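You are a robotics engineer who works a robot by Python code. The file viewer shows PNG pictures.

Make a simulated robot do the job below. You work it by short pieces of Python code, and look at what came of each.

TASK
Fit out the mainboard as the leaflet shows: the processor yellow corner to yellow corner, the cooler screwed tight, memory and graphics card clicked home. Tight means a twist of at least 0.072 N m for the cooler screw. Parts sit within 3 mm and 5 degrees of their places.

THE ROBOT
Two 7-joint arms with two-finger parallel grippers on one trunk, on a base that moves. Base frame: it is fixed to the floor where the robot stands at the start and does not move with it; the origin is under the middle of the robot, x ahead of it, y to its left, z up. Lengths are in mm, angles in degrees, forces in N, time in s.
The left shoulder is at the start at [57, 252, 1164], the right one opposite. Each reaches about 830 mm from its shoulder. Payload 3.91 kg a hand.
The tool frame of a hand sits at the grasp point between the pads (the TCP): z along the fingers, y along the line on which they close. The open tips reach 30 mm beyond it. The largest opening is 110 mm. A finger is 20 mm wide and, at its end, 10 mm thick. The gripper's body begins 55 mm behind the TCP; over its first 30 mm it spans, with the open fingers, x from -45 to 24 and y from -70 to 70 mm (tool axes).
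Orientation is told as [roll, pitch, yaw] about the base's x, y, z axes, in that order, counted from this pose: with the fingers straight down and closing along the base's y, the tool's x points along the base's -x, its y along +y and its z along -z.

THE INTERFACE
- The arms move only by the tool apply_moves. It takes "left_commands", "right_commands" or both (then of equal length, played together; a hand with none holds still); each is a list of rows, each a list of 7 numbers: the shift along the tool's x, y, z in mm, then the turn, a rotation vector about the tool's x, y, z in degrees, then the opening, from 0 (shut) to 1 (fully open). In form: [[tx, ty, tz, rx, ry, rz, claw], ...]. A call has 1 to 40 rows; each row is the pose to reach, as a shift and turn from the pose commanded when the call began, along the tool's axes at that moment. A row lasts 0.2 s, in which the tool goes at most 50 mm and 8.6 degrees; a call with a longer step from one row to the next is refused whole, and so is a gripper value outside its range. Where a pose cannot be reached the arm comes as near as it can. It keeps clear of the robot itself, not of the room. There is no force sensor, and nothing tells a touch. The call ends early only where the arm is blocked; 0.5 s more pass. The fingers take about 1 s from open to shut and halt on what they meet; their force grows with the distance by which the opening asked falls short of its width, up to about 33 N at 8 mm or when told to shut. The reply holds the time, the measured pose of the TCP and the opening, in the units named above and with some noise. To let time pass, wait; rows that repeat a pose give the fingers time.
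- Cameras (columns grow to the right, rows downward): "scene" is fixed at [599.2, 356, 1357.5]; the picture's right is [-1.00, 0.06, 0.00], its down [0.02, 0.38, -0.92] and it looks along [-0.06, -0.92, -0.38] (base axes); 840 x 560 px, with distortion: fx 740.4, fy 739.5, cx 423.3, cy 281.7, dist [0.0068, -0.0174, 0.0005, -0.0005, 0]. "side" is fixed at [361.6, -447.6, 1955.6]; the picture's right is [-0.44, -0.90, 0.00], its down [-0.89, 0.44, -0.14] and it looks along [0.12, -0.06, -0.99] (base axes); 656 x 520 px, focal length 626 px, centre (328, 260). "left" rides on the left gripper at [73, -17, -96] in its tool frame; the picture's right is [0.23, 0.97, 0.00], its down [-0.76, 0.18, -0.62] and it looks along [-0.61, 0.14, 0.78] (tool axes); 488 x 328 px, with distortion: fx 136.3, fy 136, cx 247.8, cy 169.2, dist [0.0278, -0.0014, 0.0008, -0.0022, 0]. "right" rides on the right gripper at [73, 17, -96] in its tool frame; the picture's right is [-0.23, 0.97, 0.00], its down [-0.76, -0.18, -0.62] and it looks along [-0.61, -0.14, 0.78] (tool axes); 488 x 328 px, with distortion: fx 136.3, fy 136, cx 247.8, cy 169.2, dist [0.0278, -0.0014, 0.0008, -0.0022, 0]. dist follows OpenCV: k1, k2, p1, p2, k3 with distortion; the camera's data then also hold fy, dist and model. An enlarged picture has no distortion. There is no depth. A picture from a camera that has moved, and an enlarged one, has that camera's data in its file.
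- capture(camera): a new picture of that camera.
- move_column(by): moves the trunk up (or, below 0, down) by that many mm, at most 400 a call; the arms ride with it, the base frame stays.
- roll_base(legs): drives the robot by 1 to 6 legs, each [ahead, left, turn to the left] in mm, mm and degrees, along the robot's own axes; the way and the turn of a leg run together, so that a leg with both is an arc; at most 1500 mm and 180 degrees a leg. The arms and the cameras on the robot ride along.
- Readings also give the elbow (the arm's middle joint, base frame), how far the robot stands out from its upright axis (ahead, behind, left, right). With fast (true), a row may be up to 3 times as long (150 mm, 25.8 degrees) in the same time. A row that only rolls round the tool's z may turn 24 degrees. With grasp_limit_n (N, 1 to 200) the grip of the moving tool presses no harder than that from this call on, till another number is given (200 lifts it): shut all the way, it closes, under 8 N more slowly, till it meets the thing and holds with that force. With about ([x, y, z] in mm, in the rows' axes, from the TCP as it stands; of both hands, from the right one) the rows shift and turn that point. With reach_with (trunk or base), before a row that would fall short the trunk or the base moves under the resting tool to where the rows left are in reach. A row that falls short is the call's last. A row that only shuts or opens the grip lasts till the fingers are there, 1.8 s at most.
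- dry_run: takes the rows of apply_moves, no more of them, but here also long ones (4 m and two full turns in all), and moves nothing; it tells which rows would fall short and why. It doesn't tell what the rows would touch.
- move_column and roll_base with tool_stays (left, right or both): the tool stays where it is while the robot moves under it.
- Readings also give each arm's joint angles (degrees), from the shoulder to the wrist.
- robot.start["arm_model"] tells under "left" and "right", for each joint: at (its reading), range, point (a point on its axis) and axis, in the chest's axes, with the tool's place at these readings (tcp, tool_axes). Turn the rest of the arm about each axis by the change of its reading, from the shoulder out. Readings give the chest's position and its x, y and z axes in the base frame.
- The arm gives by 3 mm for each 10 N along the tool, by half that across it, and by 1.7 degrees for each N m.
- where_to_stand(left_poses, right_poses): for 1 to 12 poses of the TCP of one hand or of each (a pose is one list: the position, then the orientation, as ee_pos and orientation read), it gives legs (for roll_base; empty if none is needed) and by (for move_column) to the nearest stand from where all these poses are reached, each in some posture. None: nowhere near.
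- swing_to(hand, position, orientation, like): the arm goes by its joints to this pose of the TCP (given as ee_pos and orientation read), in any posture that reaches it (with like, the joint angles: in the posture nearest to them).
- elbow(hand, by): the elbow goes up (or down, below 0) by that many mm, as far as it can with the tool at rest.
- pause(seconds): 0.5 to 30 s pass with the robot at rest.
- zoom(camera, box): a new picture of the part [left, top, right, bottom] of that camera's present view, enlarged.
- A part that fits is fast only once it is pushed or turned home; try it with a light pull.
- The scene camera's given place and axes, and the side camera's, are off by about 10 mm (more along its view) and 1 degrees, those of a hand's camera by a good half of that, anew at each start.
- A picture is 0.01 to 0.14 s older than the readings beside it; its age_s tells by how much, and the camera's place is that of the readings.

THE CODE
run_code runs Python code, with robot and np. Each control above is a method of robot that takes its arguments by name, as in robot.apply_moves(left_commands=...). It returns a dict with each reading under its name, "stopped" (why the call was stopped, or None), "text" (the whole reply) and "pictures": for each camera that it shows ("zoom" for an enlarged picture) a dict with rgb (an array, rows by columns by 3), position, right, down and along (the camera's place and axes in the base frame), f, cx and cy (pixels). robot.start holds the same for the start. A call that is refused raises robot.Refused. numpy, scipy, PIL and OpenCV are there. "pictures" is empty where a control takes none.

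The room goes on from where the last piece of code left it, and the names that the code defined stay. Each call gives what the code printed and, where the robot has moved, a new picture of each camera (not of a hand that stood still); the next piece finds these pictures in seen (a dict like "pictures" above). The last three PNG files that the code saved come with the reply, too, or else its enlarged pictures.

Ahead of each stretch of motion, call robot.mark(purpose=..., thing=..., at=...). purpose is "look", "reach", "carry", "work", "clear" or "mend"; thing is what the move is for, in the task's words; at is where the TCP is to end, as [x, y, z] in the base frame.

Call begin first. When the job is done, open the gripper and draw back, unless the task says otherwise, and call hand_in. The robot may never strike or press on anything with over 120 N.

Request:
begin()

```text
The code runs in /workdir/runs/start0.
t: 0.0
left_ee_pos: [361.5, -61.4, 1185.8]
left_orientation: [0.0, 0.0, -0.1]
left_gripper_width: 110.1
left_joint angles: [134.6, 2.0, -74.2, 92.8, -68.0, 104.5, -83.5]
left_elbow: [367.3, 234.7, 1290.0]
right_ee_pos: [338.7, -446.7, 1181.5]
right_orientation: [0.0, -0.2, 0.0]
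right_gripper_width: 109.9
right_joint angles: [36.3, 113.8, 9.3, 114.0, 120.7, -99.3, 25.9]
right_elbow: [56.9, -555.0, 1304.8]
trunk travel left (down, up): [-425.0, 89.0]
robot x, y, heading: [-2.2, 0.0, 0.2]
stands out: [441.0, 280.0, 315.0, 632.0]
chest position: [39.3, -0.1, 1171.5]
chest axes: [[0.913, 0.0, -0.4079], [0.0, 1.0, 0.0], [0.4079, 0.0, 0.913]]
at 0 s; pictures: scene, right, left, side
```

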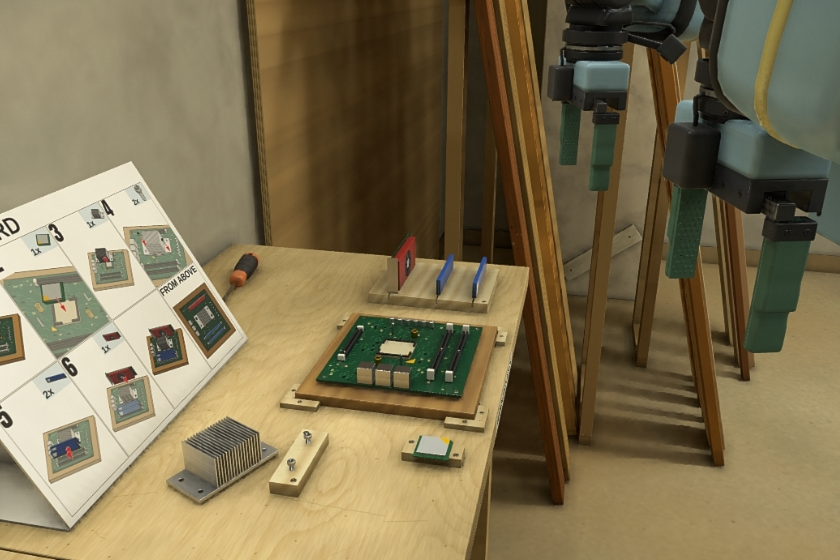

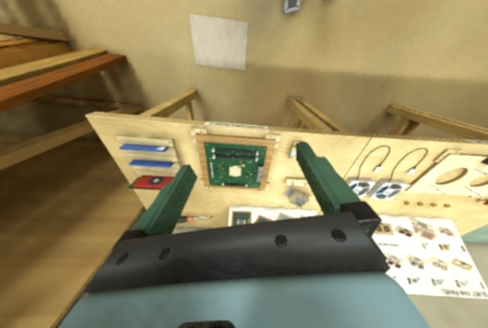

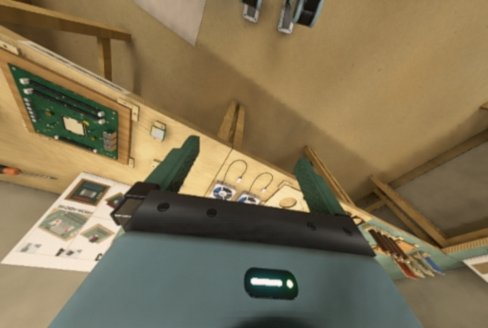

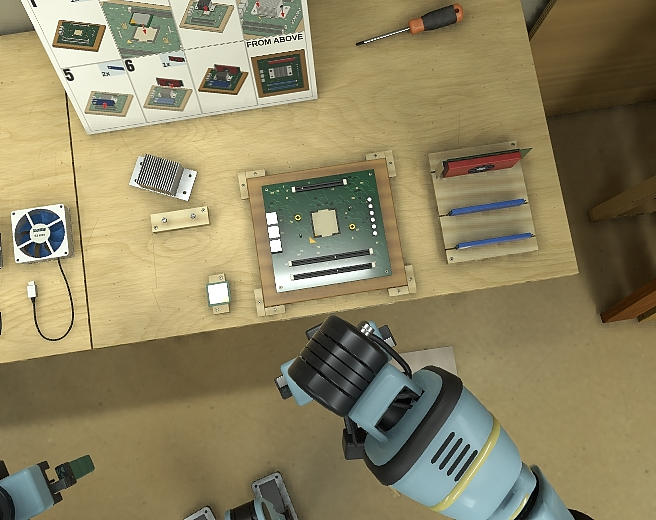

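```python
import json
print(robot.start.keys())
print(robot.start["arm_model"])
for k,v in robot.start["pictures"].items():
    print(k,{a:b for a,b in v.items() if a!='rgb'})
r=robot.zoom(camera="side",box=[20,0,180,140])
r=robot.zoom(camera="side",box=[160,0,320,140])
r=robot.zoom(camera="scene",box=[0,150,260,380])
```

```text
dict_keys(['stopped', 'text', 't', 'left_ee_pos', 'left_orientation', 'left_gripper_width', 'left_joint angles', 'left_elbow', 'right_ee_pos', 'right_orientation', 'right_gripper_width', 'right_joint angles', 'right_elbow', 'trunk travel left (down, up)', 'robot x, y, heading', 'stands out', 'chest position', 'chest axes', 'pictures', 'arm_model'])
{'left': {'at': [134.61, 2.0, -74.16, 92.78, -67.97, 104.47, -83.47], 'range': [[-66.0, 170.0], [-23.0, 147.0], [-147.0, 147.0], [2.0, 144.0], [-164.0, 164.0], [-115.0, 115.0], [-172.0, 172.0]], 'point': [[20.0, 182.0, 0.0], [20.0, 252.0, 0.0], [91.0, 255.5, 70.1], [251.7, 234.8, 240.1], [252.9, 139.9, 279.5], [210.7, -61.1, 317.9], [233.2, -61.1, 267.7]], 'axis': [[0.0, -1.0, 0.0], [-0.7023, 0.0, 0.7119], [-0.7114, -0.035, -0.7019], [0.6824, -0.2728, -0.6781], [0.202, 0.962, -0.1837], [0.9072, -0.1131, 0.4053], [-0.4079, 0.0003, 0.913]], 'slides': [False, False, False, False, False, False, False], 'tcp': [288.2, -61.1, 144.4], 'tool_axes': [[-0.913, -0.0006, -0.4079], [-0.0004, 1.0, -0.0005], [0.4079, -0.0003, -0.913]]}, 'right': {'at': [36.34, 113.81, 9.27, 114.0, 120.67, -99.31, 25.9], 'range': [[-66.0, 170.0], [-23.0, 147.0], [-147.0, 147.0], [2.0, 144.0], [-164.0, 164.0], [-115.0, 115.0], [-172.0, 172.0]], 'point': [[20.0, -182.0, 0.0], [20.0, -252.0, 0.0], [-3.9, -343.3, 32.5], [-38.4, -554.5, 129.3], [36.8, -536.4, 197.0], [192.2, -446.3, 303.7], [214.7, -446.3, 253.5]], 'axis': [[0.0, -1.0, 0.0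], [-0.8055, 0.0, -0.5926], [-0.2393, -0.9149, 0.3252], [-0.6648, 0.3985, 0.6318], [0.7438, 0.4315, 0.5105], [0.3986, -0.8994, 0.1794], [0.4091, -0.0007, -0.9125]], 'slides': [False, False, False, False, False, False, False], 'tcp': [269.9, -446.4, 130.3], 'tool_axes': [[-0.9125, -0.0003, -0.4091], [0.0, 1.0, -0.0008], [0.4091, -0.0007, -0.9125]]}}
scene {'position': array([ 599.2,  356. , 1357.5]), 'right': array([-0.998 ,  0.0631,  0.    ]), 'down': array([ 0.0242,  0.3831, -0.9234]), 'along': array([-0.0583, -0.9215, -0.3839]), 'f': 740.4, 'cx': 423.3, 'cy': 281.7, 'fy': 739.5, 'dist': array([ 0.0068, -0.0174,  0.0005, -0.0005,  0.    ]), 'model': 'radial', 'age_s': 0.115}
right {'position': array([ 265.1, -427.7, 1275.6]), 'right': array([ 0.2273,  0.9738, -0.0014]), 'down': array([ 0.7609, -0.1767,  0.6243]), 'along': array([ 0.6077, -0.1429, -0.7812]), 'f': 136.3, 'cx': 247.8, 'cy': 169.2, 'fy': 136.0, 'dist': array([ 0.0278, -0.0014,  0.0008, -0.0022,  0.    ]), 'model': 'radial', 'age_s': 0.043}
left {'position': array([ 286. ,  -78.1, 1282.5]), 'right': array([-2.263e-01,  9.740e-01,  9.000e-04]), 'down': array([0.7608, 0.1762, 0.6247]), 'along': array([ 0.6083,  0.1421, -0.7809]), 'f': 136.3, 'cx': 247.8, 'cy': 169.2, 'fy': 136.0, 'dist': array([ 0.0278, -0.0014,  0.0008, -0.0022,  0.    ]), 'model': 'radial', 'age_s': 0.048}
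side {'position': array([ 361.6, -447.6, 1955.6]), 'right': array([-0.4441, -0.896 ,  0.    ]), 'down': array([-0.8874,  0.4399, -0.1378]), 'along': array([ 0.1235, -0.0612, -0.9905]), 'f': 625.8, 'cx': 328.0, 'cy': 260.0, 'age_s': 0.097}
at 0 s; pictures: 002_zoom.png, 003_zoom.png, 004_zoom.png
```

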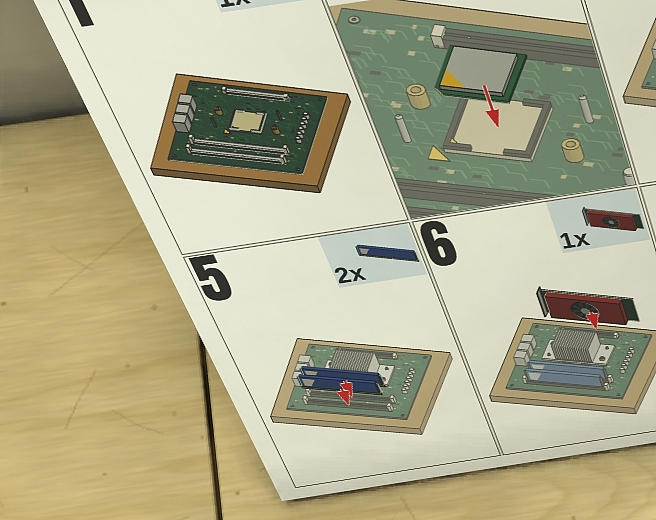

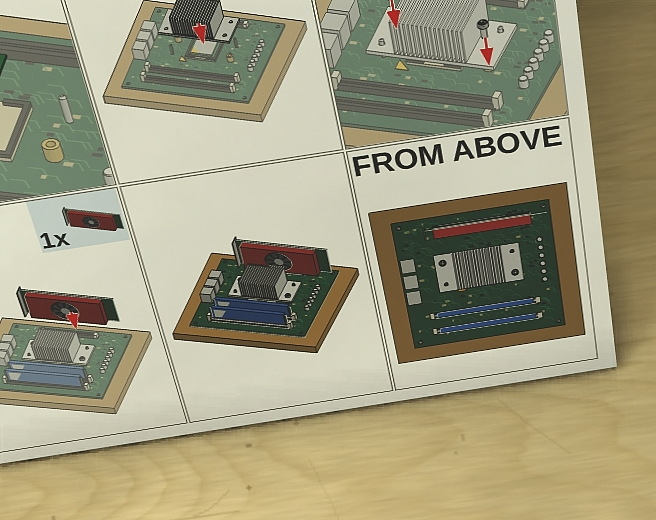

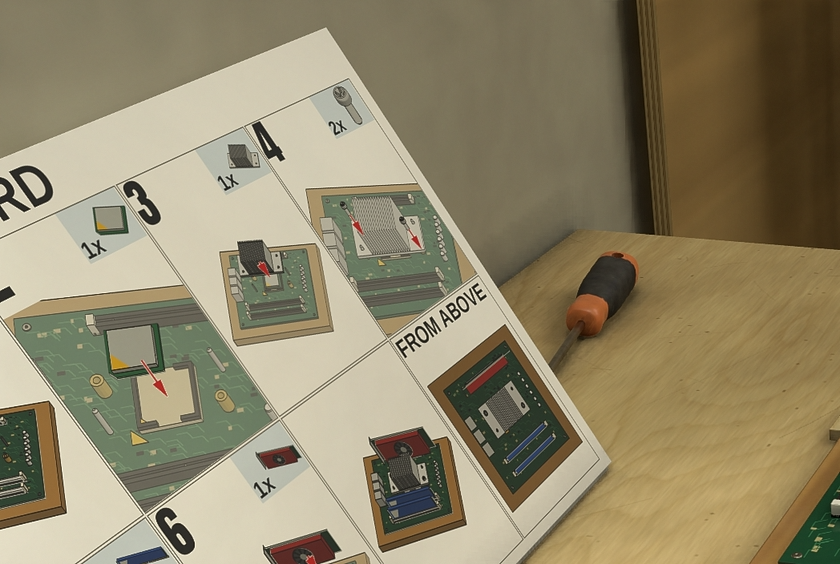

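```python
from PIL import Image
Z={}
def zoom(cam,box,name=None,save=True):
    r=robot.zoom(camera=cam,box=[float(b) for b in box])
    p=r["pictures"]["zoom"]
    if name: Z[name]=p
    return p
p=zoom("side",[240,150,420,310],"s_board")
print({a:b for a,b in p.items() if a!='rgb'},p['rgb'].shape)
p=zoom("scene",[290,295,510,435],"c_board")
print({a:b for a,b in p.items() if a!='rgb'},p['rgb'].shape)
p=zoom("scene",[150,400,350,520],"c_cooler")
```

```text
{'position': array([ 361.6, -447.6, 1955.6]), 'right': array([-0.4441, -0.896 ,  0.    ]), 'down': array([-0.8874,  0.4399, -0.1378]), 'along': array([ 0.1235, -0.0612, -0.9905]), 'f': 2034.0, 'cx': 321.5, 'cy': 357.5, 'age_s': 0.097} (520, 656, 3)
{'position': array([ 599.2,  356. , 1357.5]), 'right': array([-0.998 ,  0.0631,  0.    ]), 'down': array([ 0.0242,  0.3831, -0.9234]), 'along': array([-0.0583, -0.9215, -0.3839]), 'f': 2828.5, 'cx': 508.8, 'cy': -36.4, 'age_s': 0.115} (564, 840, 3)
at 0 s; pictures: 005_zoom.png, 006_zoom.png, 007_zoom.png
```

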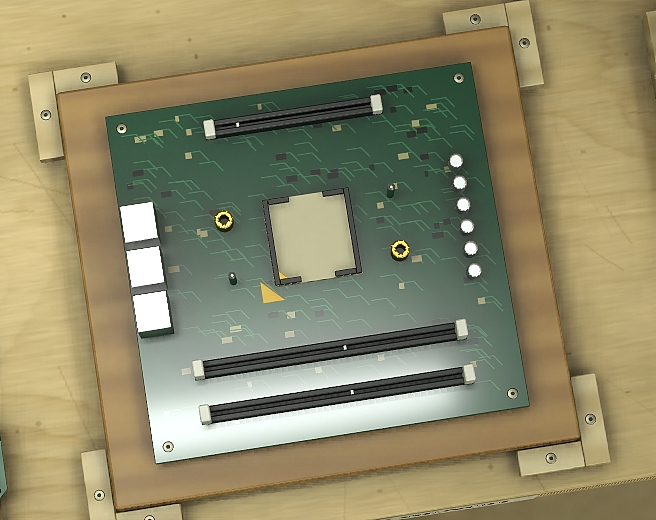

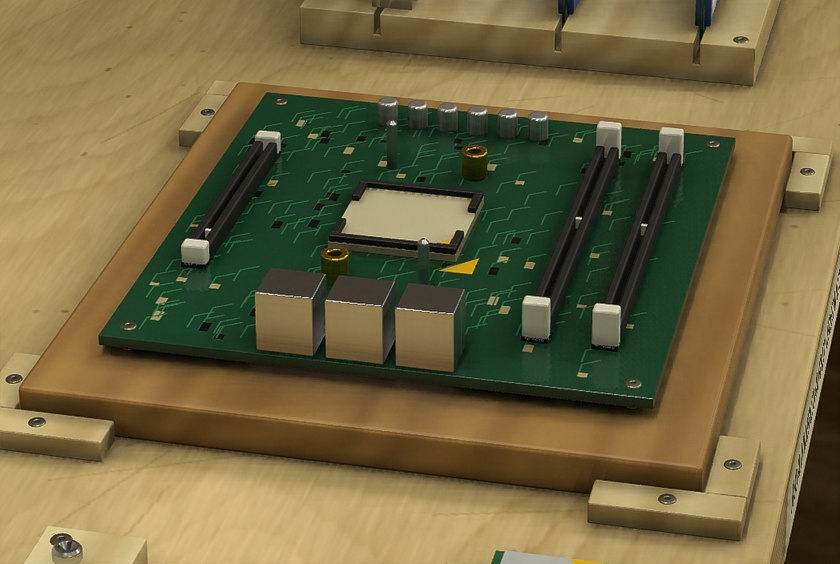

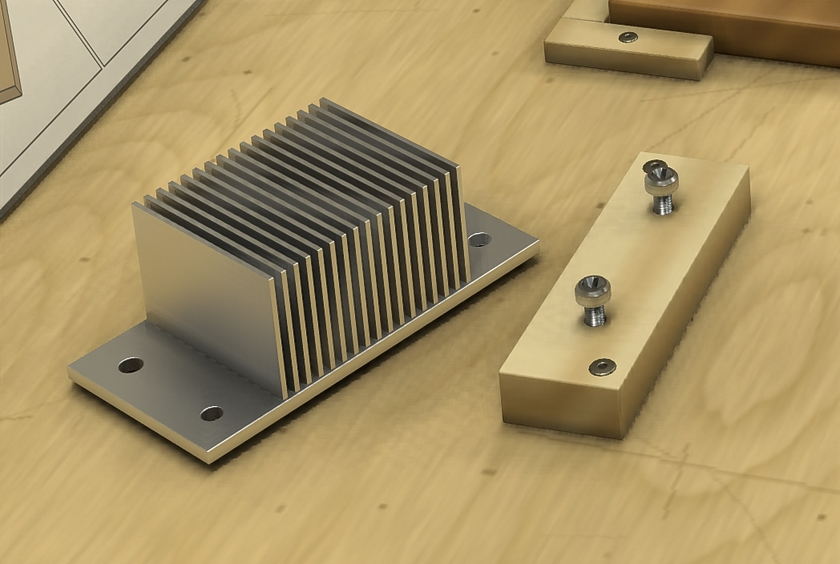

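```python
p=zoom("scene",[360,220,510,320],"c_rack")
p=zoom("side",[415,135,555,270],"s_rack")
p=zoom("side",[120,140,240,240],"s_cooler")
```

```text
at 0 s; pictures: 008_zoom.png, 009_zoom.png, 010_zoom.png
```

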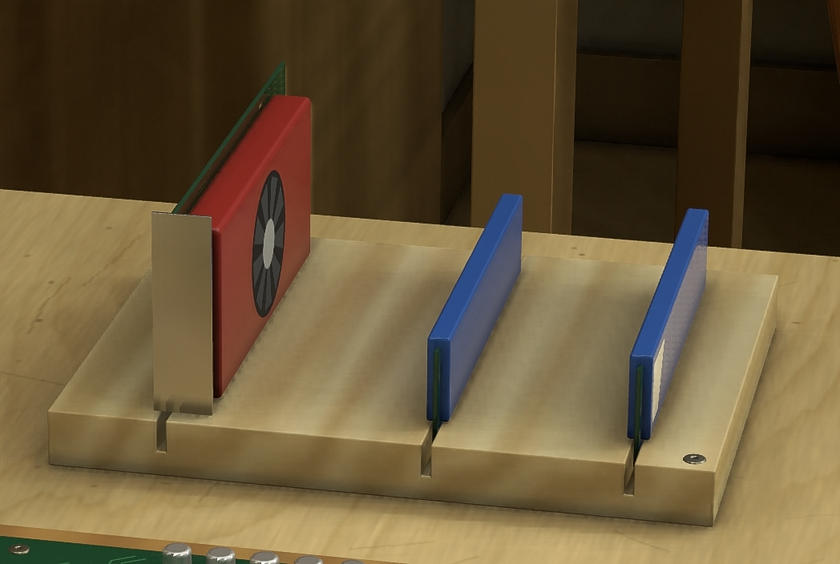

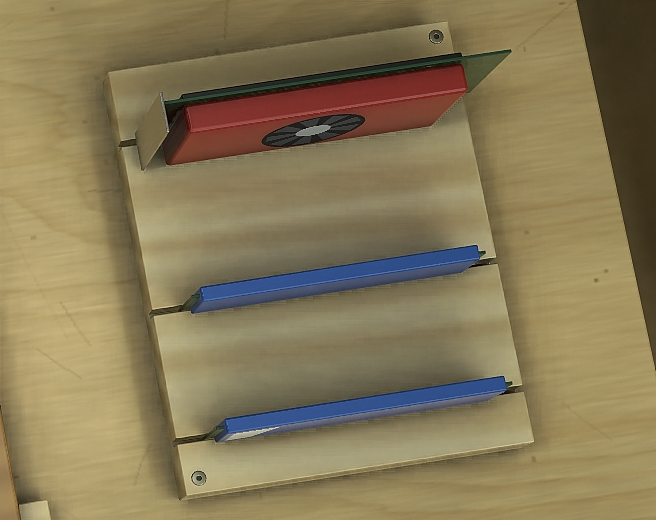

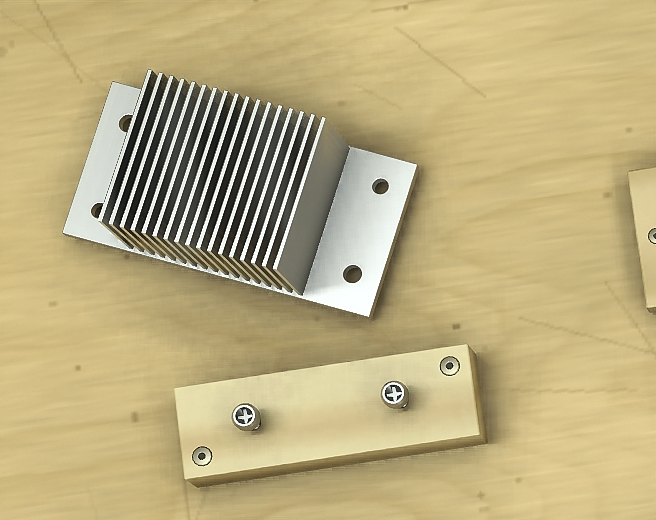

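```python
p=zoom("scene",[390,415,480,475],"c_cpu")
p=zoom("side",[185,265,255,320],"s_cpu")
p=zoom("side",[345,0,475,70],"s_drv")
```

```text
at 0 s; pictures: 011_zoom.png, 012_zoom.png, 013_zoom.png
```

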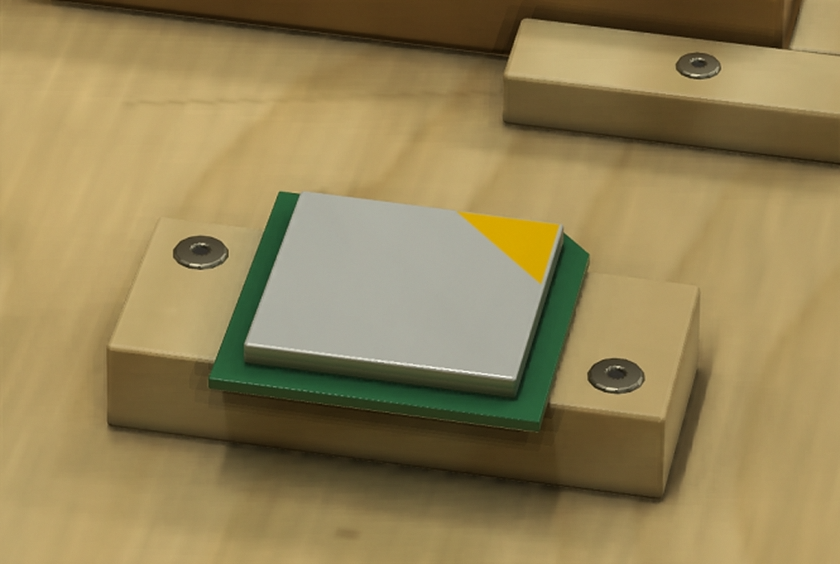

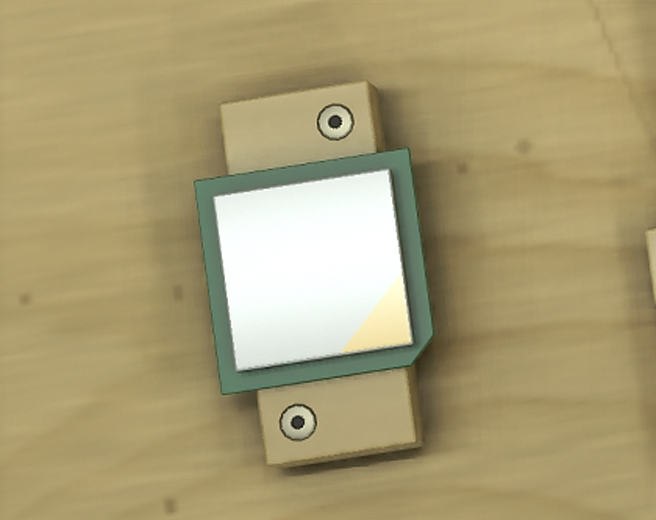

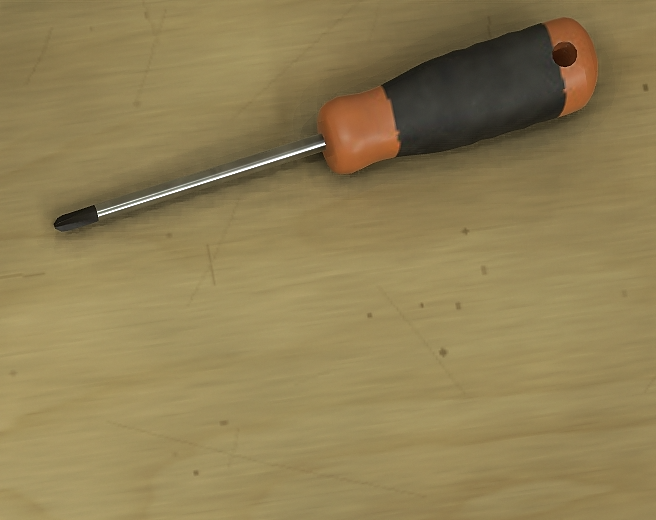

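```python
p=zoom("side",[75,55,205,125],"l56")
p=zoom("side",[190,30,320,110],"lfin")
p=zoom("scene",[115,175,205,295],"l4")
```

```text
at 0 s; pictures: 014_zoom.png, 015_zoom.png, 016_zoom.png
```

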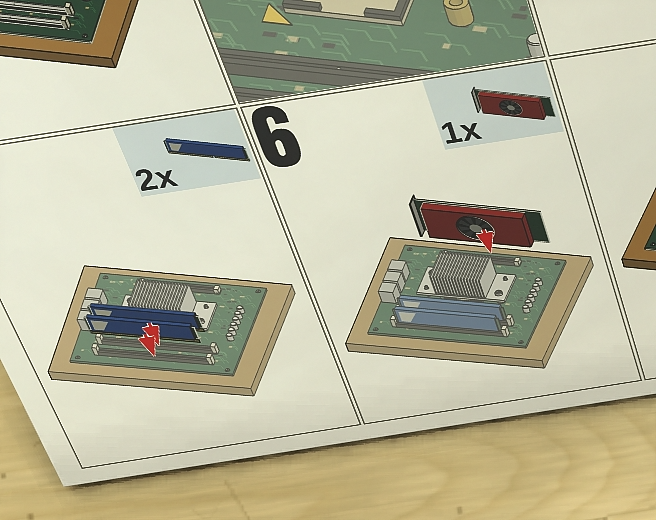

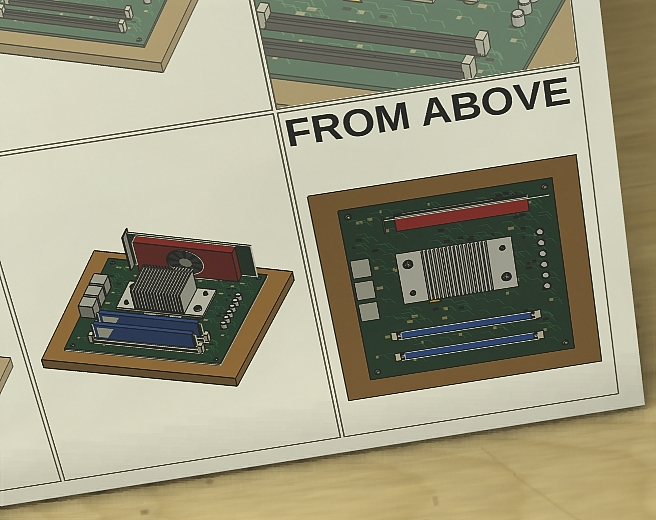

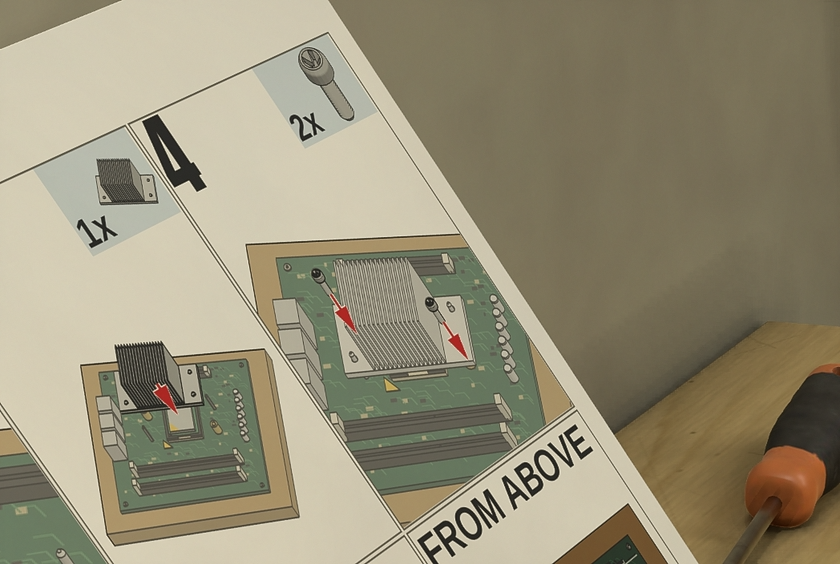

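```python
import cv2
from scipy.spatial.transform import Rotation as Rot
from scipy.optimize import least_squares
np.set_printoptions(precision=2,suppress=True,linewidth=160)
def camR(p):
    R=np.array([p['right'],p['down'],p['along']],float).T
    u,s,vt=np.linalg.svd(R); return u@vt
def norm_px(p,uv):
    uv=np.array(uv,float)
    if 'dist' in p and p.get('dist') is not None:
        K=np.array([[p['f'],0,p['cx']],[0,p.get('fy',p['f']),p['cy']],[0,0,1]])
        return cv2.undistortPoints(uv.reshape(1,1,2),K,np.array(p['dist'])).ravel()
    return np.array([(uv[0]-p['cx'])/p['f'],(uv[1]-p['cy'])/p.get('fy',p['f'])])
def ray0(p,uv):
    n=norm_px(p,uv); d=camR(p)@np.array([n[0],n[1],1]); return np.array(p['position'],float),d/np.linalg.norm(d)
def tri(rays):
    A=np.zeros((3,3));b=np.zeros(3)
    for o,d in rays:
        M=np.eye(3)-np.outer(d,d);A+=M;b+=M@o
    X=np.linalg.solve(A,b)
    return X,[np.linalg.norm(np.cross(X-o,d)) for o,d in rays]
S0=robot.start['pictures']
pairs={
 'b1':(('s_board',(121,128)),('c_board',(128,326))),
 'b2':(('s_board',(459,77)),('c_board',(280,101))),
 'b3':(('s_board',(512,393)),('c_board',(713,143))),
 'b4':(('s_board',(168,446)),('c_board',(633,383))),
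 'postL':(('s_board',(223,219)),('c_board',(335,253))),
 'postR':(('s_board',(400,249)),('c_board',(474,150))),
 'cpu1':(('s_cpu',(335,121)),('c_cpu',(200,250))),
 'cpu2':(('s_cpu',(297,422)),('c_cpu',(616,373))),
 'scr1':(('s_cooler',(244,416)),('c_cooler',(593,283))),
 'scr2':(('s_cooler',(394,394)),('c_cooler',(661,175))),
 'blk':(('s_cooler',(201,456)),('c_cooler',(602,367))),
 'rack':(('s_rack',(198,478)),('c_rack',(694,459))),
 'coolh':(('s_cooler',(352,273)),('c_cooler',(479,240))),
}
for k,v in pairs.items():
    X,e=tri([ray0(Z[n],uv) for n,uv in v]); print(k,X,np.round(e,1))
def onz(o,d,z): return o+d*(z-o[2])/d[2]
for uv in [(55,224),(325,143),(597,58)]:
    print(onz(*ray0(Z['s_drv'],uv),880))
for uv in [(0,362),(577,273),(520,0),(90,348),(88,134),(316,98)]:
    print(uv,onz(*ray0(S0['side'],uv),880))
```

```text
b1 [ 665.2  -473.01  882.22] [8.9 8.9]
b2 [ 613.49 -651.44  878.49] [12.3 12.3]
b3 [ 447.27 -599.07  881.55] [14.1 14.1]
b4 [ 499.49 -422.04  885.03] [10.8 10.8]
postL [ 594.6  -500.55  892.43] [10.2 10.2]
postR [ 540.58 -578.61  891.21] [12.6 12.6]
cpu1 [ 560.03 -334.96  875.25] [8.8 8.8]
cpu2 [ 512.81 -305.76  876.62] [9.2 9.2]
scr1 [ 689.87 -289.52  889.76] [5.9 5.9]
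scr2 [ 676.1  -337.45  887.93] [7. 7.]
blk [ 686.58 -269.46  879.81] [5.7 5.7]
rack [ 418.45 -711.4   873.29] [16.4 16.4]
coolh [ 725.88 -339.92  868.18] [6.2 6.2]
[ 828.59 -735.82  880.  ]
[ 812.93 -837.53  880.  ]
[ 798.2  -941.38  880.  ]
(0, 362) [586.31  62.21 880.  ]
(577, 273) [ 284. -890.  880.]
(520, 0) [  771.83 -1045.61   880.  ]
(90, 348) [540.11 -83.96 880.  ]
(88, 134) [ 889.48 -231.02  880.  ]
(316, 98) [ 769.09 -625.47  880.  ]
at 0 s; pictures: none, as the robot has not moved
```

```python
r=robot.capture(camera="right"); print(r.keys()); print(r['text'])
for i in range(6):
    r=robot.capture(camera="right"); p=r['pictures']['right']; print(p['position'],p['along'],p['right'],r.get('right_ee_pos'),r.get('right_orientation'))
p=zoom("right",[185,120,285,200],"r0_board")
p=zoom("right",[100,120,200,200],"r0_rack")
p=zoom("left",[0,40,180,175],"l0_board")
print({a:b for a,b in p.items() if a!='rgb'},p['rgb'].shape)
```

```text
dict_keys(['stopped', 'text', 'taken', 'pictures'])
taken
[ 265.1 -427.7 1275.6] [ 0.61 -0.14 -0.78] [ 0.23  0.97 -0.  ] None None
[ 265.1 -427.7 1275.6] [ 0.61 -0.14 -0.78] [ 0.23  0.97 -0.  ] None None
[ 265.1 -427.7 1275.6] [ 0.61 -0.14 -0.78] [ 0.23  0.97 -0.  ] None None
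[ 265.1 -427.7 1275.6] [ 0.61 -0.14 -0.78] [ 0.23  0.97 -0.  ] None None
[ 265.1 -427.7 1275.6] [ 0.61 -0.14 -0.78] [ 0.23  0.97 -0.  ] None None
[ 265.1 -427.7 1275.6] [ 0.61 -0.14 -0.78] [ 0.23  0.97 -0.  ] None None
{'position': array([ 286. ,  -78.1, 1282.5]), 'right': array([-0.23,  0.97,  0.  ]), 'down': array([0.76, 0.18, 0.62]), 'along': array([ 0.61,  0.14, -0.78]), 'f': 339.0, 'cx': 608.1, 'cy': 313.2, 'age_s': 0.048} (327, 488, 3)
at 0 s; pictures: 024_zoom.png, 025_zoom.png, 026_zoom.png
```

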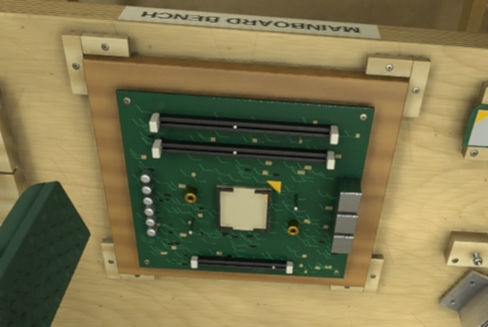

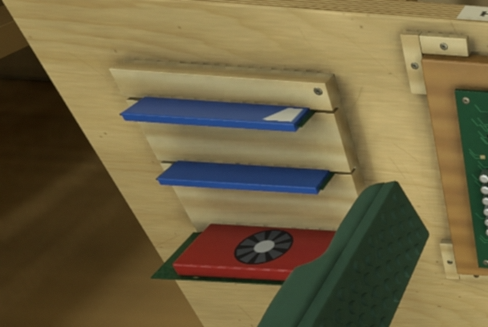

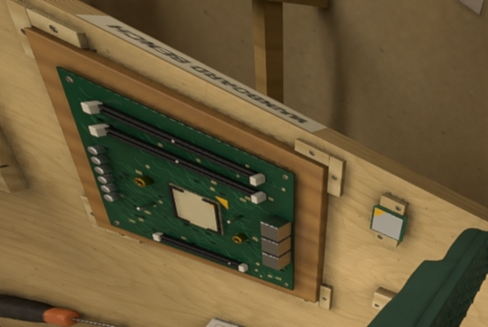

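```python
p=zoom("scene",[620,170,840,370],"c_lg")
p=zoom("scene",[510,60,690,200],"c_rg")
p=zoom("side",[0,430,115,520],"s_lg")
```

```text
at 0 s; pictures: 027_zoom.png, 028_zoom.png, 029_zoom.png
```

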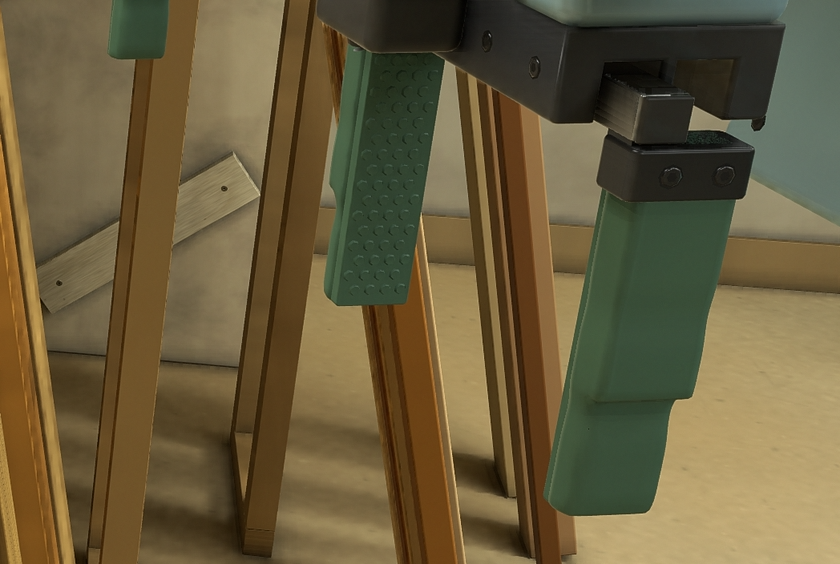

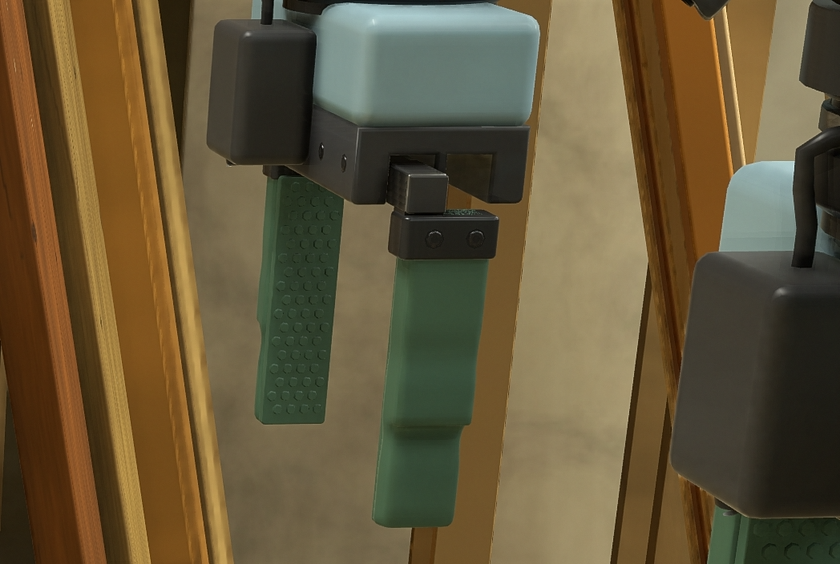

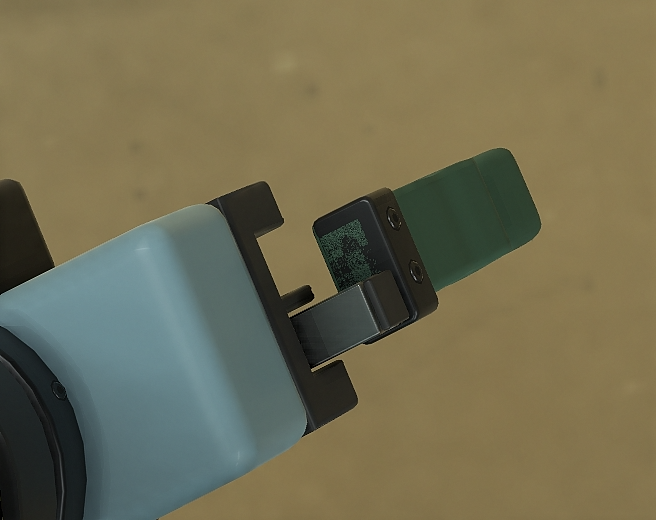

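```python
def sheet(ims,fn,cols=2,scale=1):
    ims=[cv2.resize(i,None,fx=scale,fy=scale,interpolation=cv2.INTER_CUBIC) if scale!=1 else i for i in ims]
    h=max(i.shape[0] for i in ims);w=max(i.shape[1] for i in ims)
    rows=(len(ims)+cols-1)//cols
    S=np.zeros((rows*h,cols*w,3),np.uint8)
    for k,i in enumerate(ims):
        S[(k//cols)*h:(k//cols)*h+i.shape[0],(k%cols)*w:(k%cols)*w+i.shape[1]]=i
    Image.fromarray(S).save(fn)
a=zoom("right",[130,155,220,245],"r0_fa"); b=zoom("right",[280,130,390,230],"r0_fb")
c=zoom("left",[120,125,220,215],"l0_fa"); d=zoom("left",[280,145,370,235],"l0_fb")
sheet([a['rgb'],b['rgb']],'a.png',2,2); sheet([c['rgb'],d['rgb']],'b.png',2,2)
for p in (a,b,c,d): print(p['f'],p['cx'],p['cy'],p['rgb'].shape)
```

```text
499.5 504.9 52.1 (327, 488, 3)
447.5 -37.5 128.8 (327, 488, 3)
497.2 521.0 161.0 (327, 488, 3)
497.7 -34.4 88.3 (327, 488, 3)
at 0 s; pictures: a.png, b.png
```

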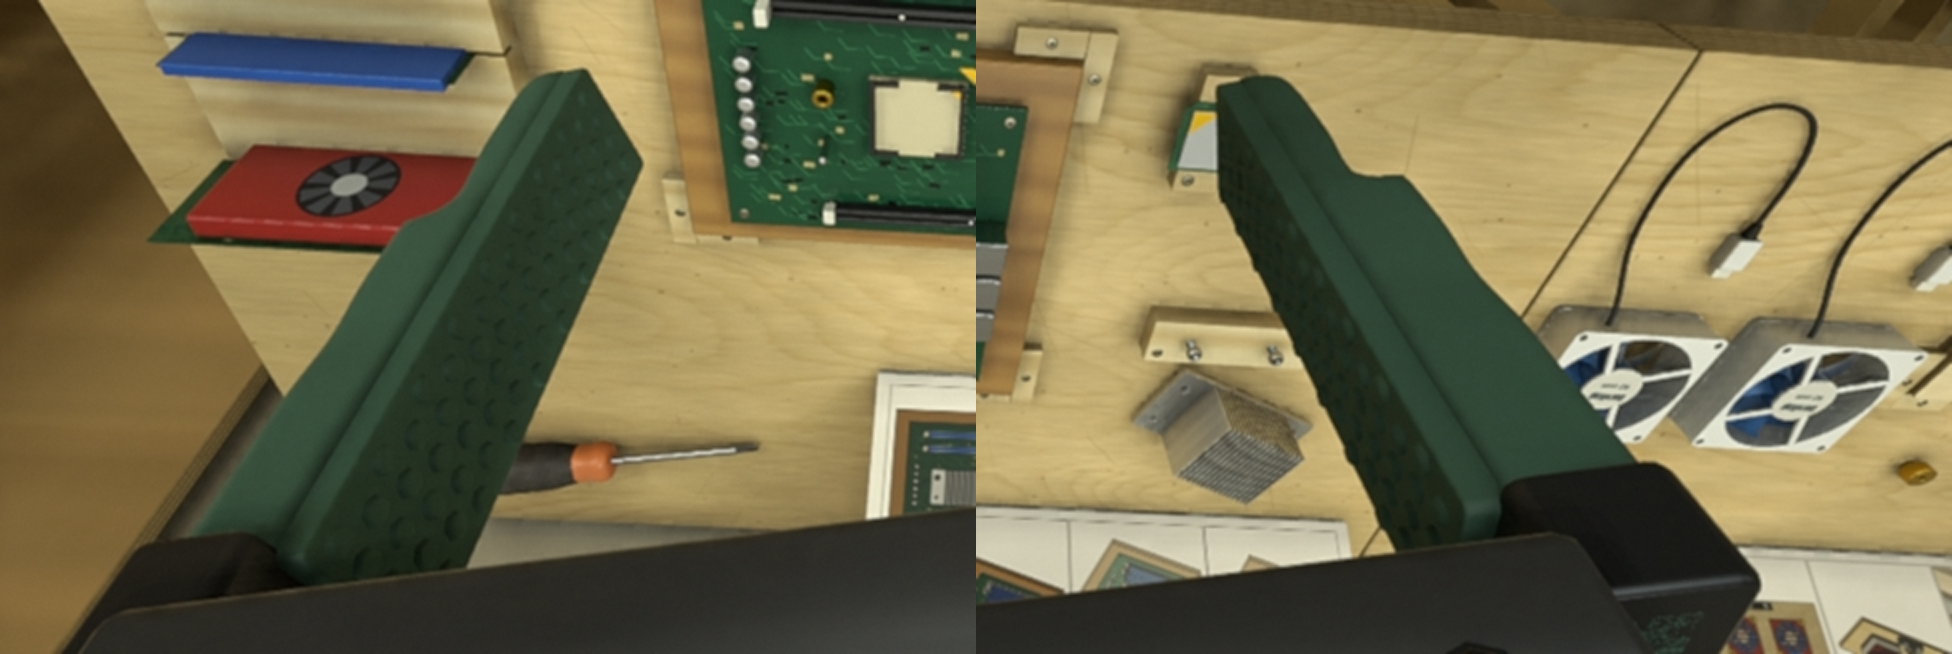

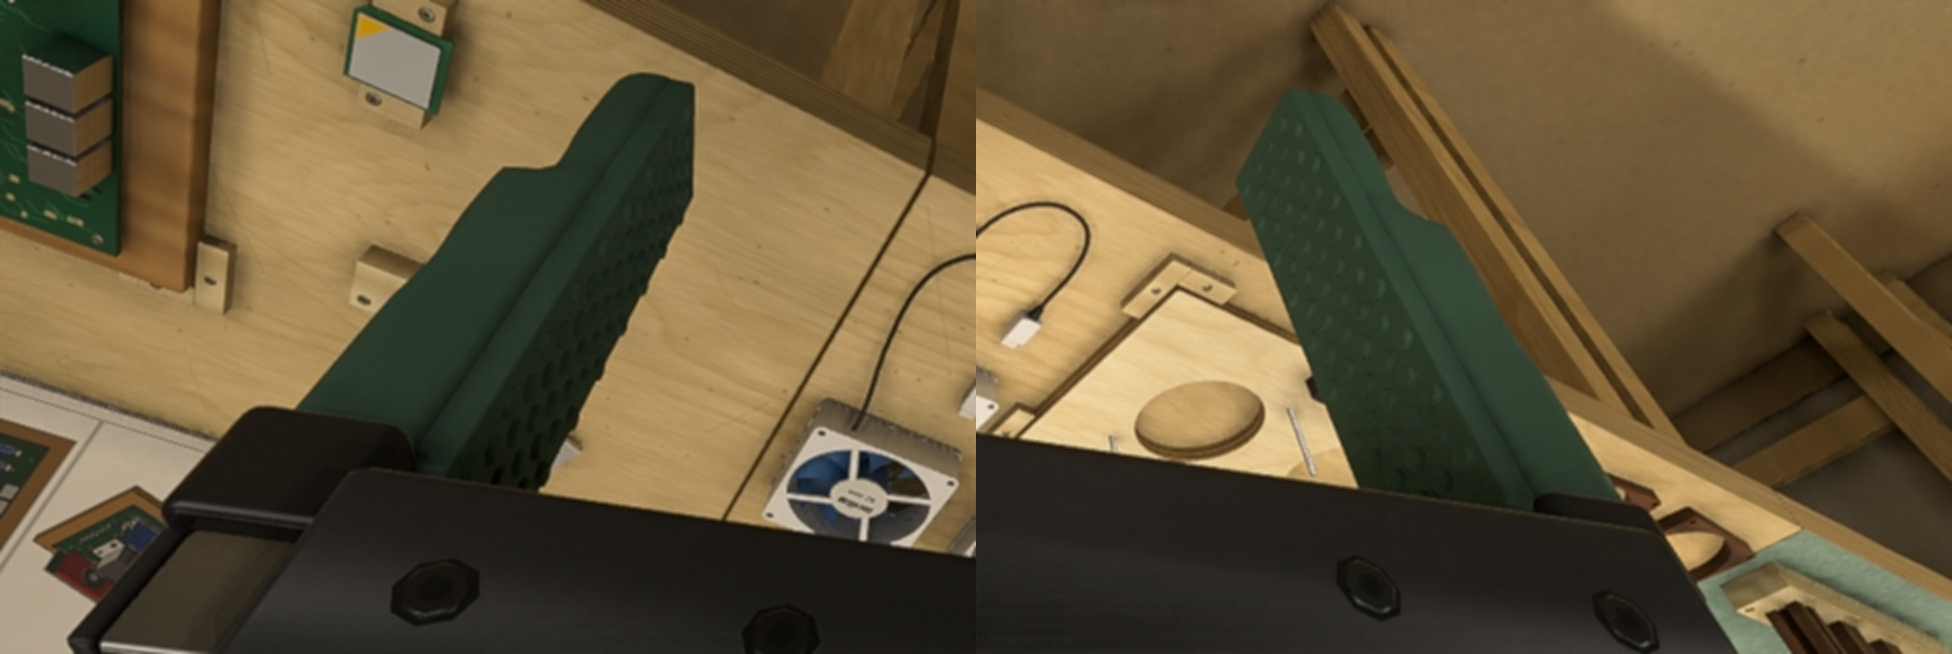

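```python
R0=np.diag([-1.,1,-1])
def ori2R(o): return Rot.from_euler('xyz',o,degrees=True).as_matrix()@R0
def R2ori(R): return Rot.from_matrix(R@R0).as_euler('xyz',degrees=True)
def rv(v): return Rot.from_rotvec(np.radians(v)).as_matrix()
STATES={}   # (state,hand)->(pos,R)
def add_state(i,r):
    for h in('left','right'):
        STATES[(i,h)]=(np.array(r[h+'_ee_pos'],float),ori2R(r[h+'_orientation']))
add_state(0,robot.start); CUR=0
for h in('left','right'):
    P,R=STATES[(0,h)]; p=S0[h]
    print(h,R.T@(p['position']-P)); print(R.T@camR(p))
OBS=[]  # dict(cam,state,pt,n(normalised xy),sig(rad), kind)
def obs(p,cam,state,pt,uv,sig=1.0):
    OBS.append(dict(cam=cam,state=state,pt=pt,n=norm_px(p,uv),sig=sig/p['f'],f=p['f']))
for k,v in pairs.items():
    for n,uv in v: obs(Z[n],'side' if n[0]=='s' else 'scene',0,k,uv,1.5)
for pt,uv in dict(b3=(127,101),b4=(363,117),b2=(146,264),postL=(293,230),postR=(190,197)).items(): obs(Z['r0_board'],'right',0,pt,uv,1.0)
obs(Z['r0_rack'],'right',0,'rack',(318,91),1.0)
for pt,uv in dict(b3=(70,78),b4=(286,177),b1=(284,281),postL=(238,240),postR=(141,182),cpu2=(395,204),cpu1=(379,236)).items(): obs(Z['l0_board'],'left',0,pt,uv,1.0)
obs(Z['l0_fa'],'left',0,'cpu2',(427/2-.25,14/2-.25));obs(Z['l0_fa'],'left',0,'cpu1',(373/2-.25,99/2-.25));obs(Z['l0_fa'],'left',0,'b1',(97/2-.25,239/2-.25))
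obs(Z['r0_fb'],'right',0,'cpu1',((1187-976)/2-.25,181/2-.25));obs(Z['r0_fb'],'right',0,'b4',((1010-976)/2-.25,122/2-.25))
# tool points: ('T',hand,(x,y,z))
T=lambda h,*x:('T',h,tuple(x))
obs(Z['c_lg'],'scene',0,T('left',0,-55,30),(371,304.5),2);obs(Z['c_lg'],'scene',0,T('left',0,65,30),(605,514.5),4)
obs(Z['c_rg'],'scene',0,T('right',0,-55,30),(294,423),2);obs(Z['c_rg'],'scene',0,T('right',0,65,30),(417,526),4)
obs(Z['s_lg'],'side',0,T('left',0,-65,30),(525,189),4)
obs(Z['r0_fa'],'right',0,T('right',0,-55,30),((586+643)/4,(69+160)/4),2)
obs(Z['r0_fb'],'right',0,T('right',0,55,30),((1217+1220-2*976)/4,(88+200)/4),2)
obs(Z['l0_fa'],'left',0,T('left',0,-55,30),((694+694)/4,(84+196)/4),2)
obs(Z['l0_fb'],'left',0,T('left',0,55,30),((1285+1237-2*976)/4,(91+180)/4),2)
MOUNT0={}
for h in('left','right'):
    P,R=STATES[(0,h)]; p=S0[h]
    MOUNT0[h]=(np.array([73,-17 if h=='left' else 17,-96.]),R.T@camR(p))
FIX0={c:(np.array(S0[c]['position'],float),camR(S0[c])) for c in('scene','side')}
CAL={c:np.zeros(6) for c in('scene','side','left','right')}
SD={}
PTS={}
PLANES=[['b1','b2','b3','b4'],['postL','postR'],['cpu1','cpu2'],['scr1','scr2']]
def tcp(state,h,sd=None):
    sd=SD if sd is None else sd
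    P,R=STATES[(state,h)]; d=sd.get((state,h))
    if d is None: return P,R
    return P+d[:3],rv(d[3:])@R
def campose(cam,state=None,cal=None,sd=None):
    cal=CAL if cal is None else cal
    d=cal[cam]
    if cam in FIX0:
        P,R=FIX0[cam]; return P+d[:3],R@rv(d[3:])
    P,R=tcp(CUR if state is None else state,cam,sd); m,M=MOUNT0[cam]
    return P+R@(m+d[:3]),R@M@rv(d[3:])
SIGP,SIGR=0.8,0.15
def solve(verbose=True,thr=2.5):
    names=sorted({o['pt'] for o in OBS if isinstance(o['pt'],str)})
    sts=sorted({(o['state'],o['cam']) for o in OBS if o['cam'] in('left','right')}|{(o['state'],o['pt'][1]) for o in OBS if not isinstance(o['pt'],str)})
    cams=list(CAL)
    for n in names:
        if n not in PTS:
            rs=[]
            for o in OBS:
                if o['pt']==n:
                    P,R=campose(o['cam'],o['state']); d=R@np.r_[o['n'],1]; rs.append((P,d/np.linalg.norm(d)))
            PTS[n]=tri(rs)[0]
    x0=np.concatenate([CAL[c] for c in cams]+[SD.get(s,np.zeros(6)) for s in sts]+[PTS[n] for n in names])
    def unpack(x):
        cal={c:x[6*i:6*i+6] for i,c in enumerate(cams)};k=24
        sd={s:x[k+6*i:k+6*i+6] for i,s in enumerate(sts)};k+=6*len(sts)
        return cal,sd,{n:x[k+3*i:k+3*i+3] for i,n in enumerate(names)}
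    def res(x):
        cal,sd,pts=unpack(x);out=[];cp={};tp={}
        for o in OBS:
            key=(o['cam'],o['state'] if o['cam'] in('left','right') else 0)
            if key not in cp: cp[key]=campose(o['cam'],o['state'],cal,sd)
            P,R=cp[key]
            if isinstance(o['pt'],str): X=pts[o['pt']]
            else:
                k2=(o['state'],o['pt'][1])
                if k2 not in tp: tp[k2]=tcp(*k2,sd)
                X=tp[k2][0]+tp[k2][1]@np.array(o['pt'][2],float)
            v=R.T@(X-P); out.append((v[:2]/v[2]-o['n'])/o['sig'])
        for c in cams:
            s=(8,0.8) if c in FIX0 else (4,0.5)
            out.append(cal[c]/np.repeat(s,3))
        for s in sts: out.append(sd[s]/np.repeat(SSIG.get(s,(SIGP,SIGR)),3))
        for pl in PLANES:
            z=np.array([pts[n][2] for n in pl if n in pts])
            if len(z)>1: out.append((z-z.mean())/0.05)
        return np.concatenate(out)
    sol=least_squares(res,x0,loss='soft_l1',f_scale=2.0,x_scale='jac')
    cal,sd,pts=unpack(sol.x);CAL.update(cal);SD.update(sd);PTS.update(pts)
    cov=np.linalg.inv(sol.jac.T@sol.jac); sg=unpack(np.sqrt(np.diag(cov)))
    r=res(sol.x)[:2*len(OBS)].reshape(-1,2)
    print('rms',np.sqrt((r**2).mean()))
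    for c in cams: print(c,CAL[c],'+-',sg[0][c])
    if verbose:
        for n in names: print(n,PTS[n],'+-',sg[2][n])
        for s in sts: print(s,SD[s])
    for o,e in zip(OBS,r):
        if np.abs(e).max()>thr: print('  big',o['cam'],o['state'],o['pt'],e)
SSIG={}
solve()
```

```text
left [ 75.47 -16.83 -96.7 ]
[[ 0.23 -0.76 -0.61]
 [ 0.97  0.18  0.14]
 [-0.   -0.62  0.78]]
right [ 73.27  19.   -94.36]
[[-0.23 -0.76 -0.6 ]
 [ 0.97 -0.18 -0.14]
 [ 0.   -0.62  0.78]]
rms 0.7110315915775225
scene [ 2.17 18.08  4.2   0.29  1.7   0.39] +- [2.76 2.99 2.34 0.13 0.17 0.17]
side [-0.84  5.52 -8.68  0.02  0.31 -0.21] +- [4.33 5.37 4.2  0.29 0.28 0.18]
left [ 5.85 -3.49 -3.1   0.19 -0.39 -0.35] +- [0.91 0.78 1.02 0.24 0.21 0.2 ]
right [ 5.8   7.34  8.06  0.36  0.1  -0.17] +- [0.91 1.08 0.94 0.24 0.34 0.21]
b1 [ 648.93 -471.77  885.73] +- [1.92 2.41 2.03]
b2 [ 594.85 -646.54  885.73] +- [1.82 3.18 2.03]
b3 [ 429.56 -594.43  885.73] +- [1.39 2.6  2.03]
b4 [ 484.1  -419.94  885.73] +- [1.3  1.84 2.03]
blk [ 674.27 -270.    877.87] +- [2.07 1.77 2.11]
coolh [ 712.2  -340.13  868.51] +- [2.23 2.03 2.22]
cpu1 [ 546.13 -334.32  873.87] +- [1.47 1.7  1.96]
cpu2 [ 498.99 -304.95  873.87] +- [1.32 1.53 1.95]
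postL [ 578.19 -498.    895.84] +- [1.61 2.36 2.05]
postR [ 523.15 -574.68  895.84] +- [1.5  2.62 2.05]
rack [ 399.62 -704.55  879.64] +- [1.58 3.4  2.39]
scr1 [ 677.24 -290.1   888.29] +- [2.05 1.79 2.02]
scr2 [ 662.48 -337.34  888.29] +- [1.95 1.9  2.02]
(0, 'left') [-0.09 -0.37  0.47 -0.04 -0.    0.03]
(0, 'right') [ 0.08  0.19 -0.43  0.02  0.   -0.01]
  big left 0 b1 [1.72 3.37]
  big left 0 cpu2 [2.95 3.56]
at 0 s; pictures: none, as the robot has not moved
```

```python
a=zoom("left",[120,0,400,180]); b=zoom("right",[100,0,380,180]); c=zoom("side",[140,330,480,520])
sheet([a['rgb'],b['rgb']],'a.png',2,2); Image.fromarray(c['rgb']).save('b.png')
ANG=np.degrees(np.arctan2(*((PTS['b1']+PTS['b2']-PTS['b3']-PTS['b4'])[[1,0]])))
ANG2=np.degrees(np.arctan2(*((PTS['b1']+PTS['b4']-PTS['b3']-PTS['b2'])[[1,0]])))-90
print(ANG,ANG2)
def pose(x,y,z,yaw,roll=0,pitch=0): return [x,y,z,roll,pitch,yaw]
a=ANG
sets={
 'board':[pose(522,-320,905,a),pose(550,-536,915,a+90),pose(550,-536,915,a)],
 'board+cooler':[pose(522,-320,905,a),pose(550,-536,915,a+90),pose(550,-536,915,a),pose(740,-300,905,a+60),pose(740,-300,960,a+60),pose(677,-290,915,a)],
 'all':[pose(522,-320,905,a),pose(550,-536,915,a+90),pose(550,-536,915,a),pose(740,-300,905,a+60),pose(740,-300,960,a+60),pose(677,-290,915,a),pose(520,-810,930,a+90),pose(790,-850,895,a+90)],
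 'drv':[pose(790,-850,895,a+90)],
 'drv2':[pose(790,-850,895,a-90)],
}
for k,v in sets.items():
    r=robot.where_to_stand(right_poses=v); print(k,r['text'])
```

```text
-17.477131724062236 -17.277072610612265
board legs: [[75.0, 0.0, 0.0]]
by: 0.0
board+cooler legs: [[225.0, 0.0, 0.0]]
by: 0.0
all legs: [[225.0, -300.0, 0.0]]
by: 0.0
drv legs: [[300.0, -300.0, 0.0]]
by: -100.0
drv2 legs: [[300.0, -300.0, 0.0]]
by: -100.0
at 0 s; pictures: scene, side, a.png, b.png
```

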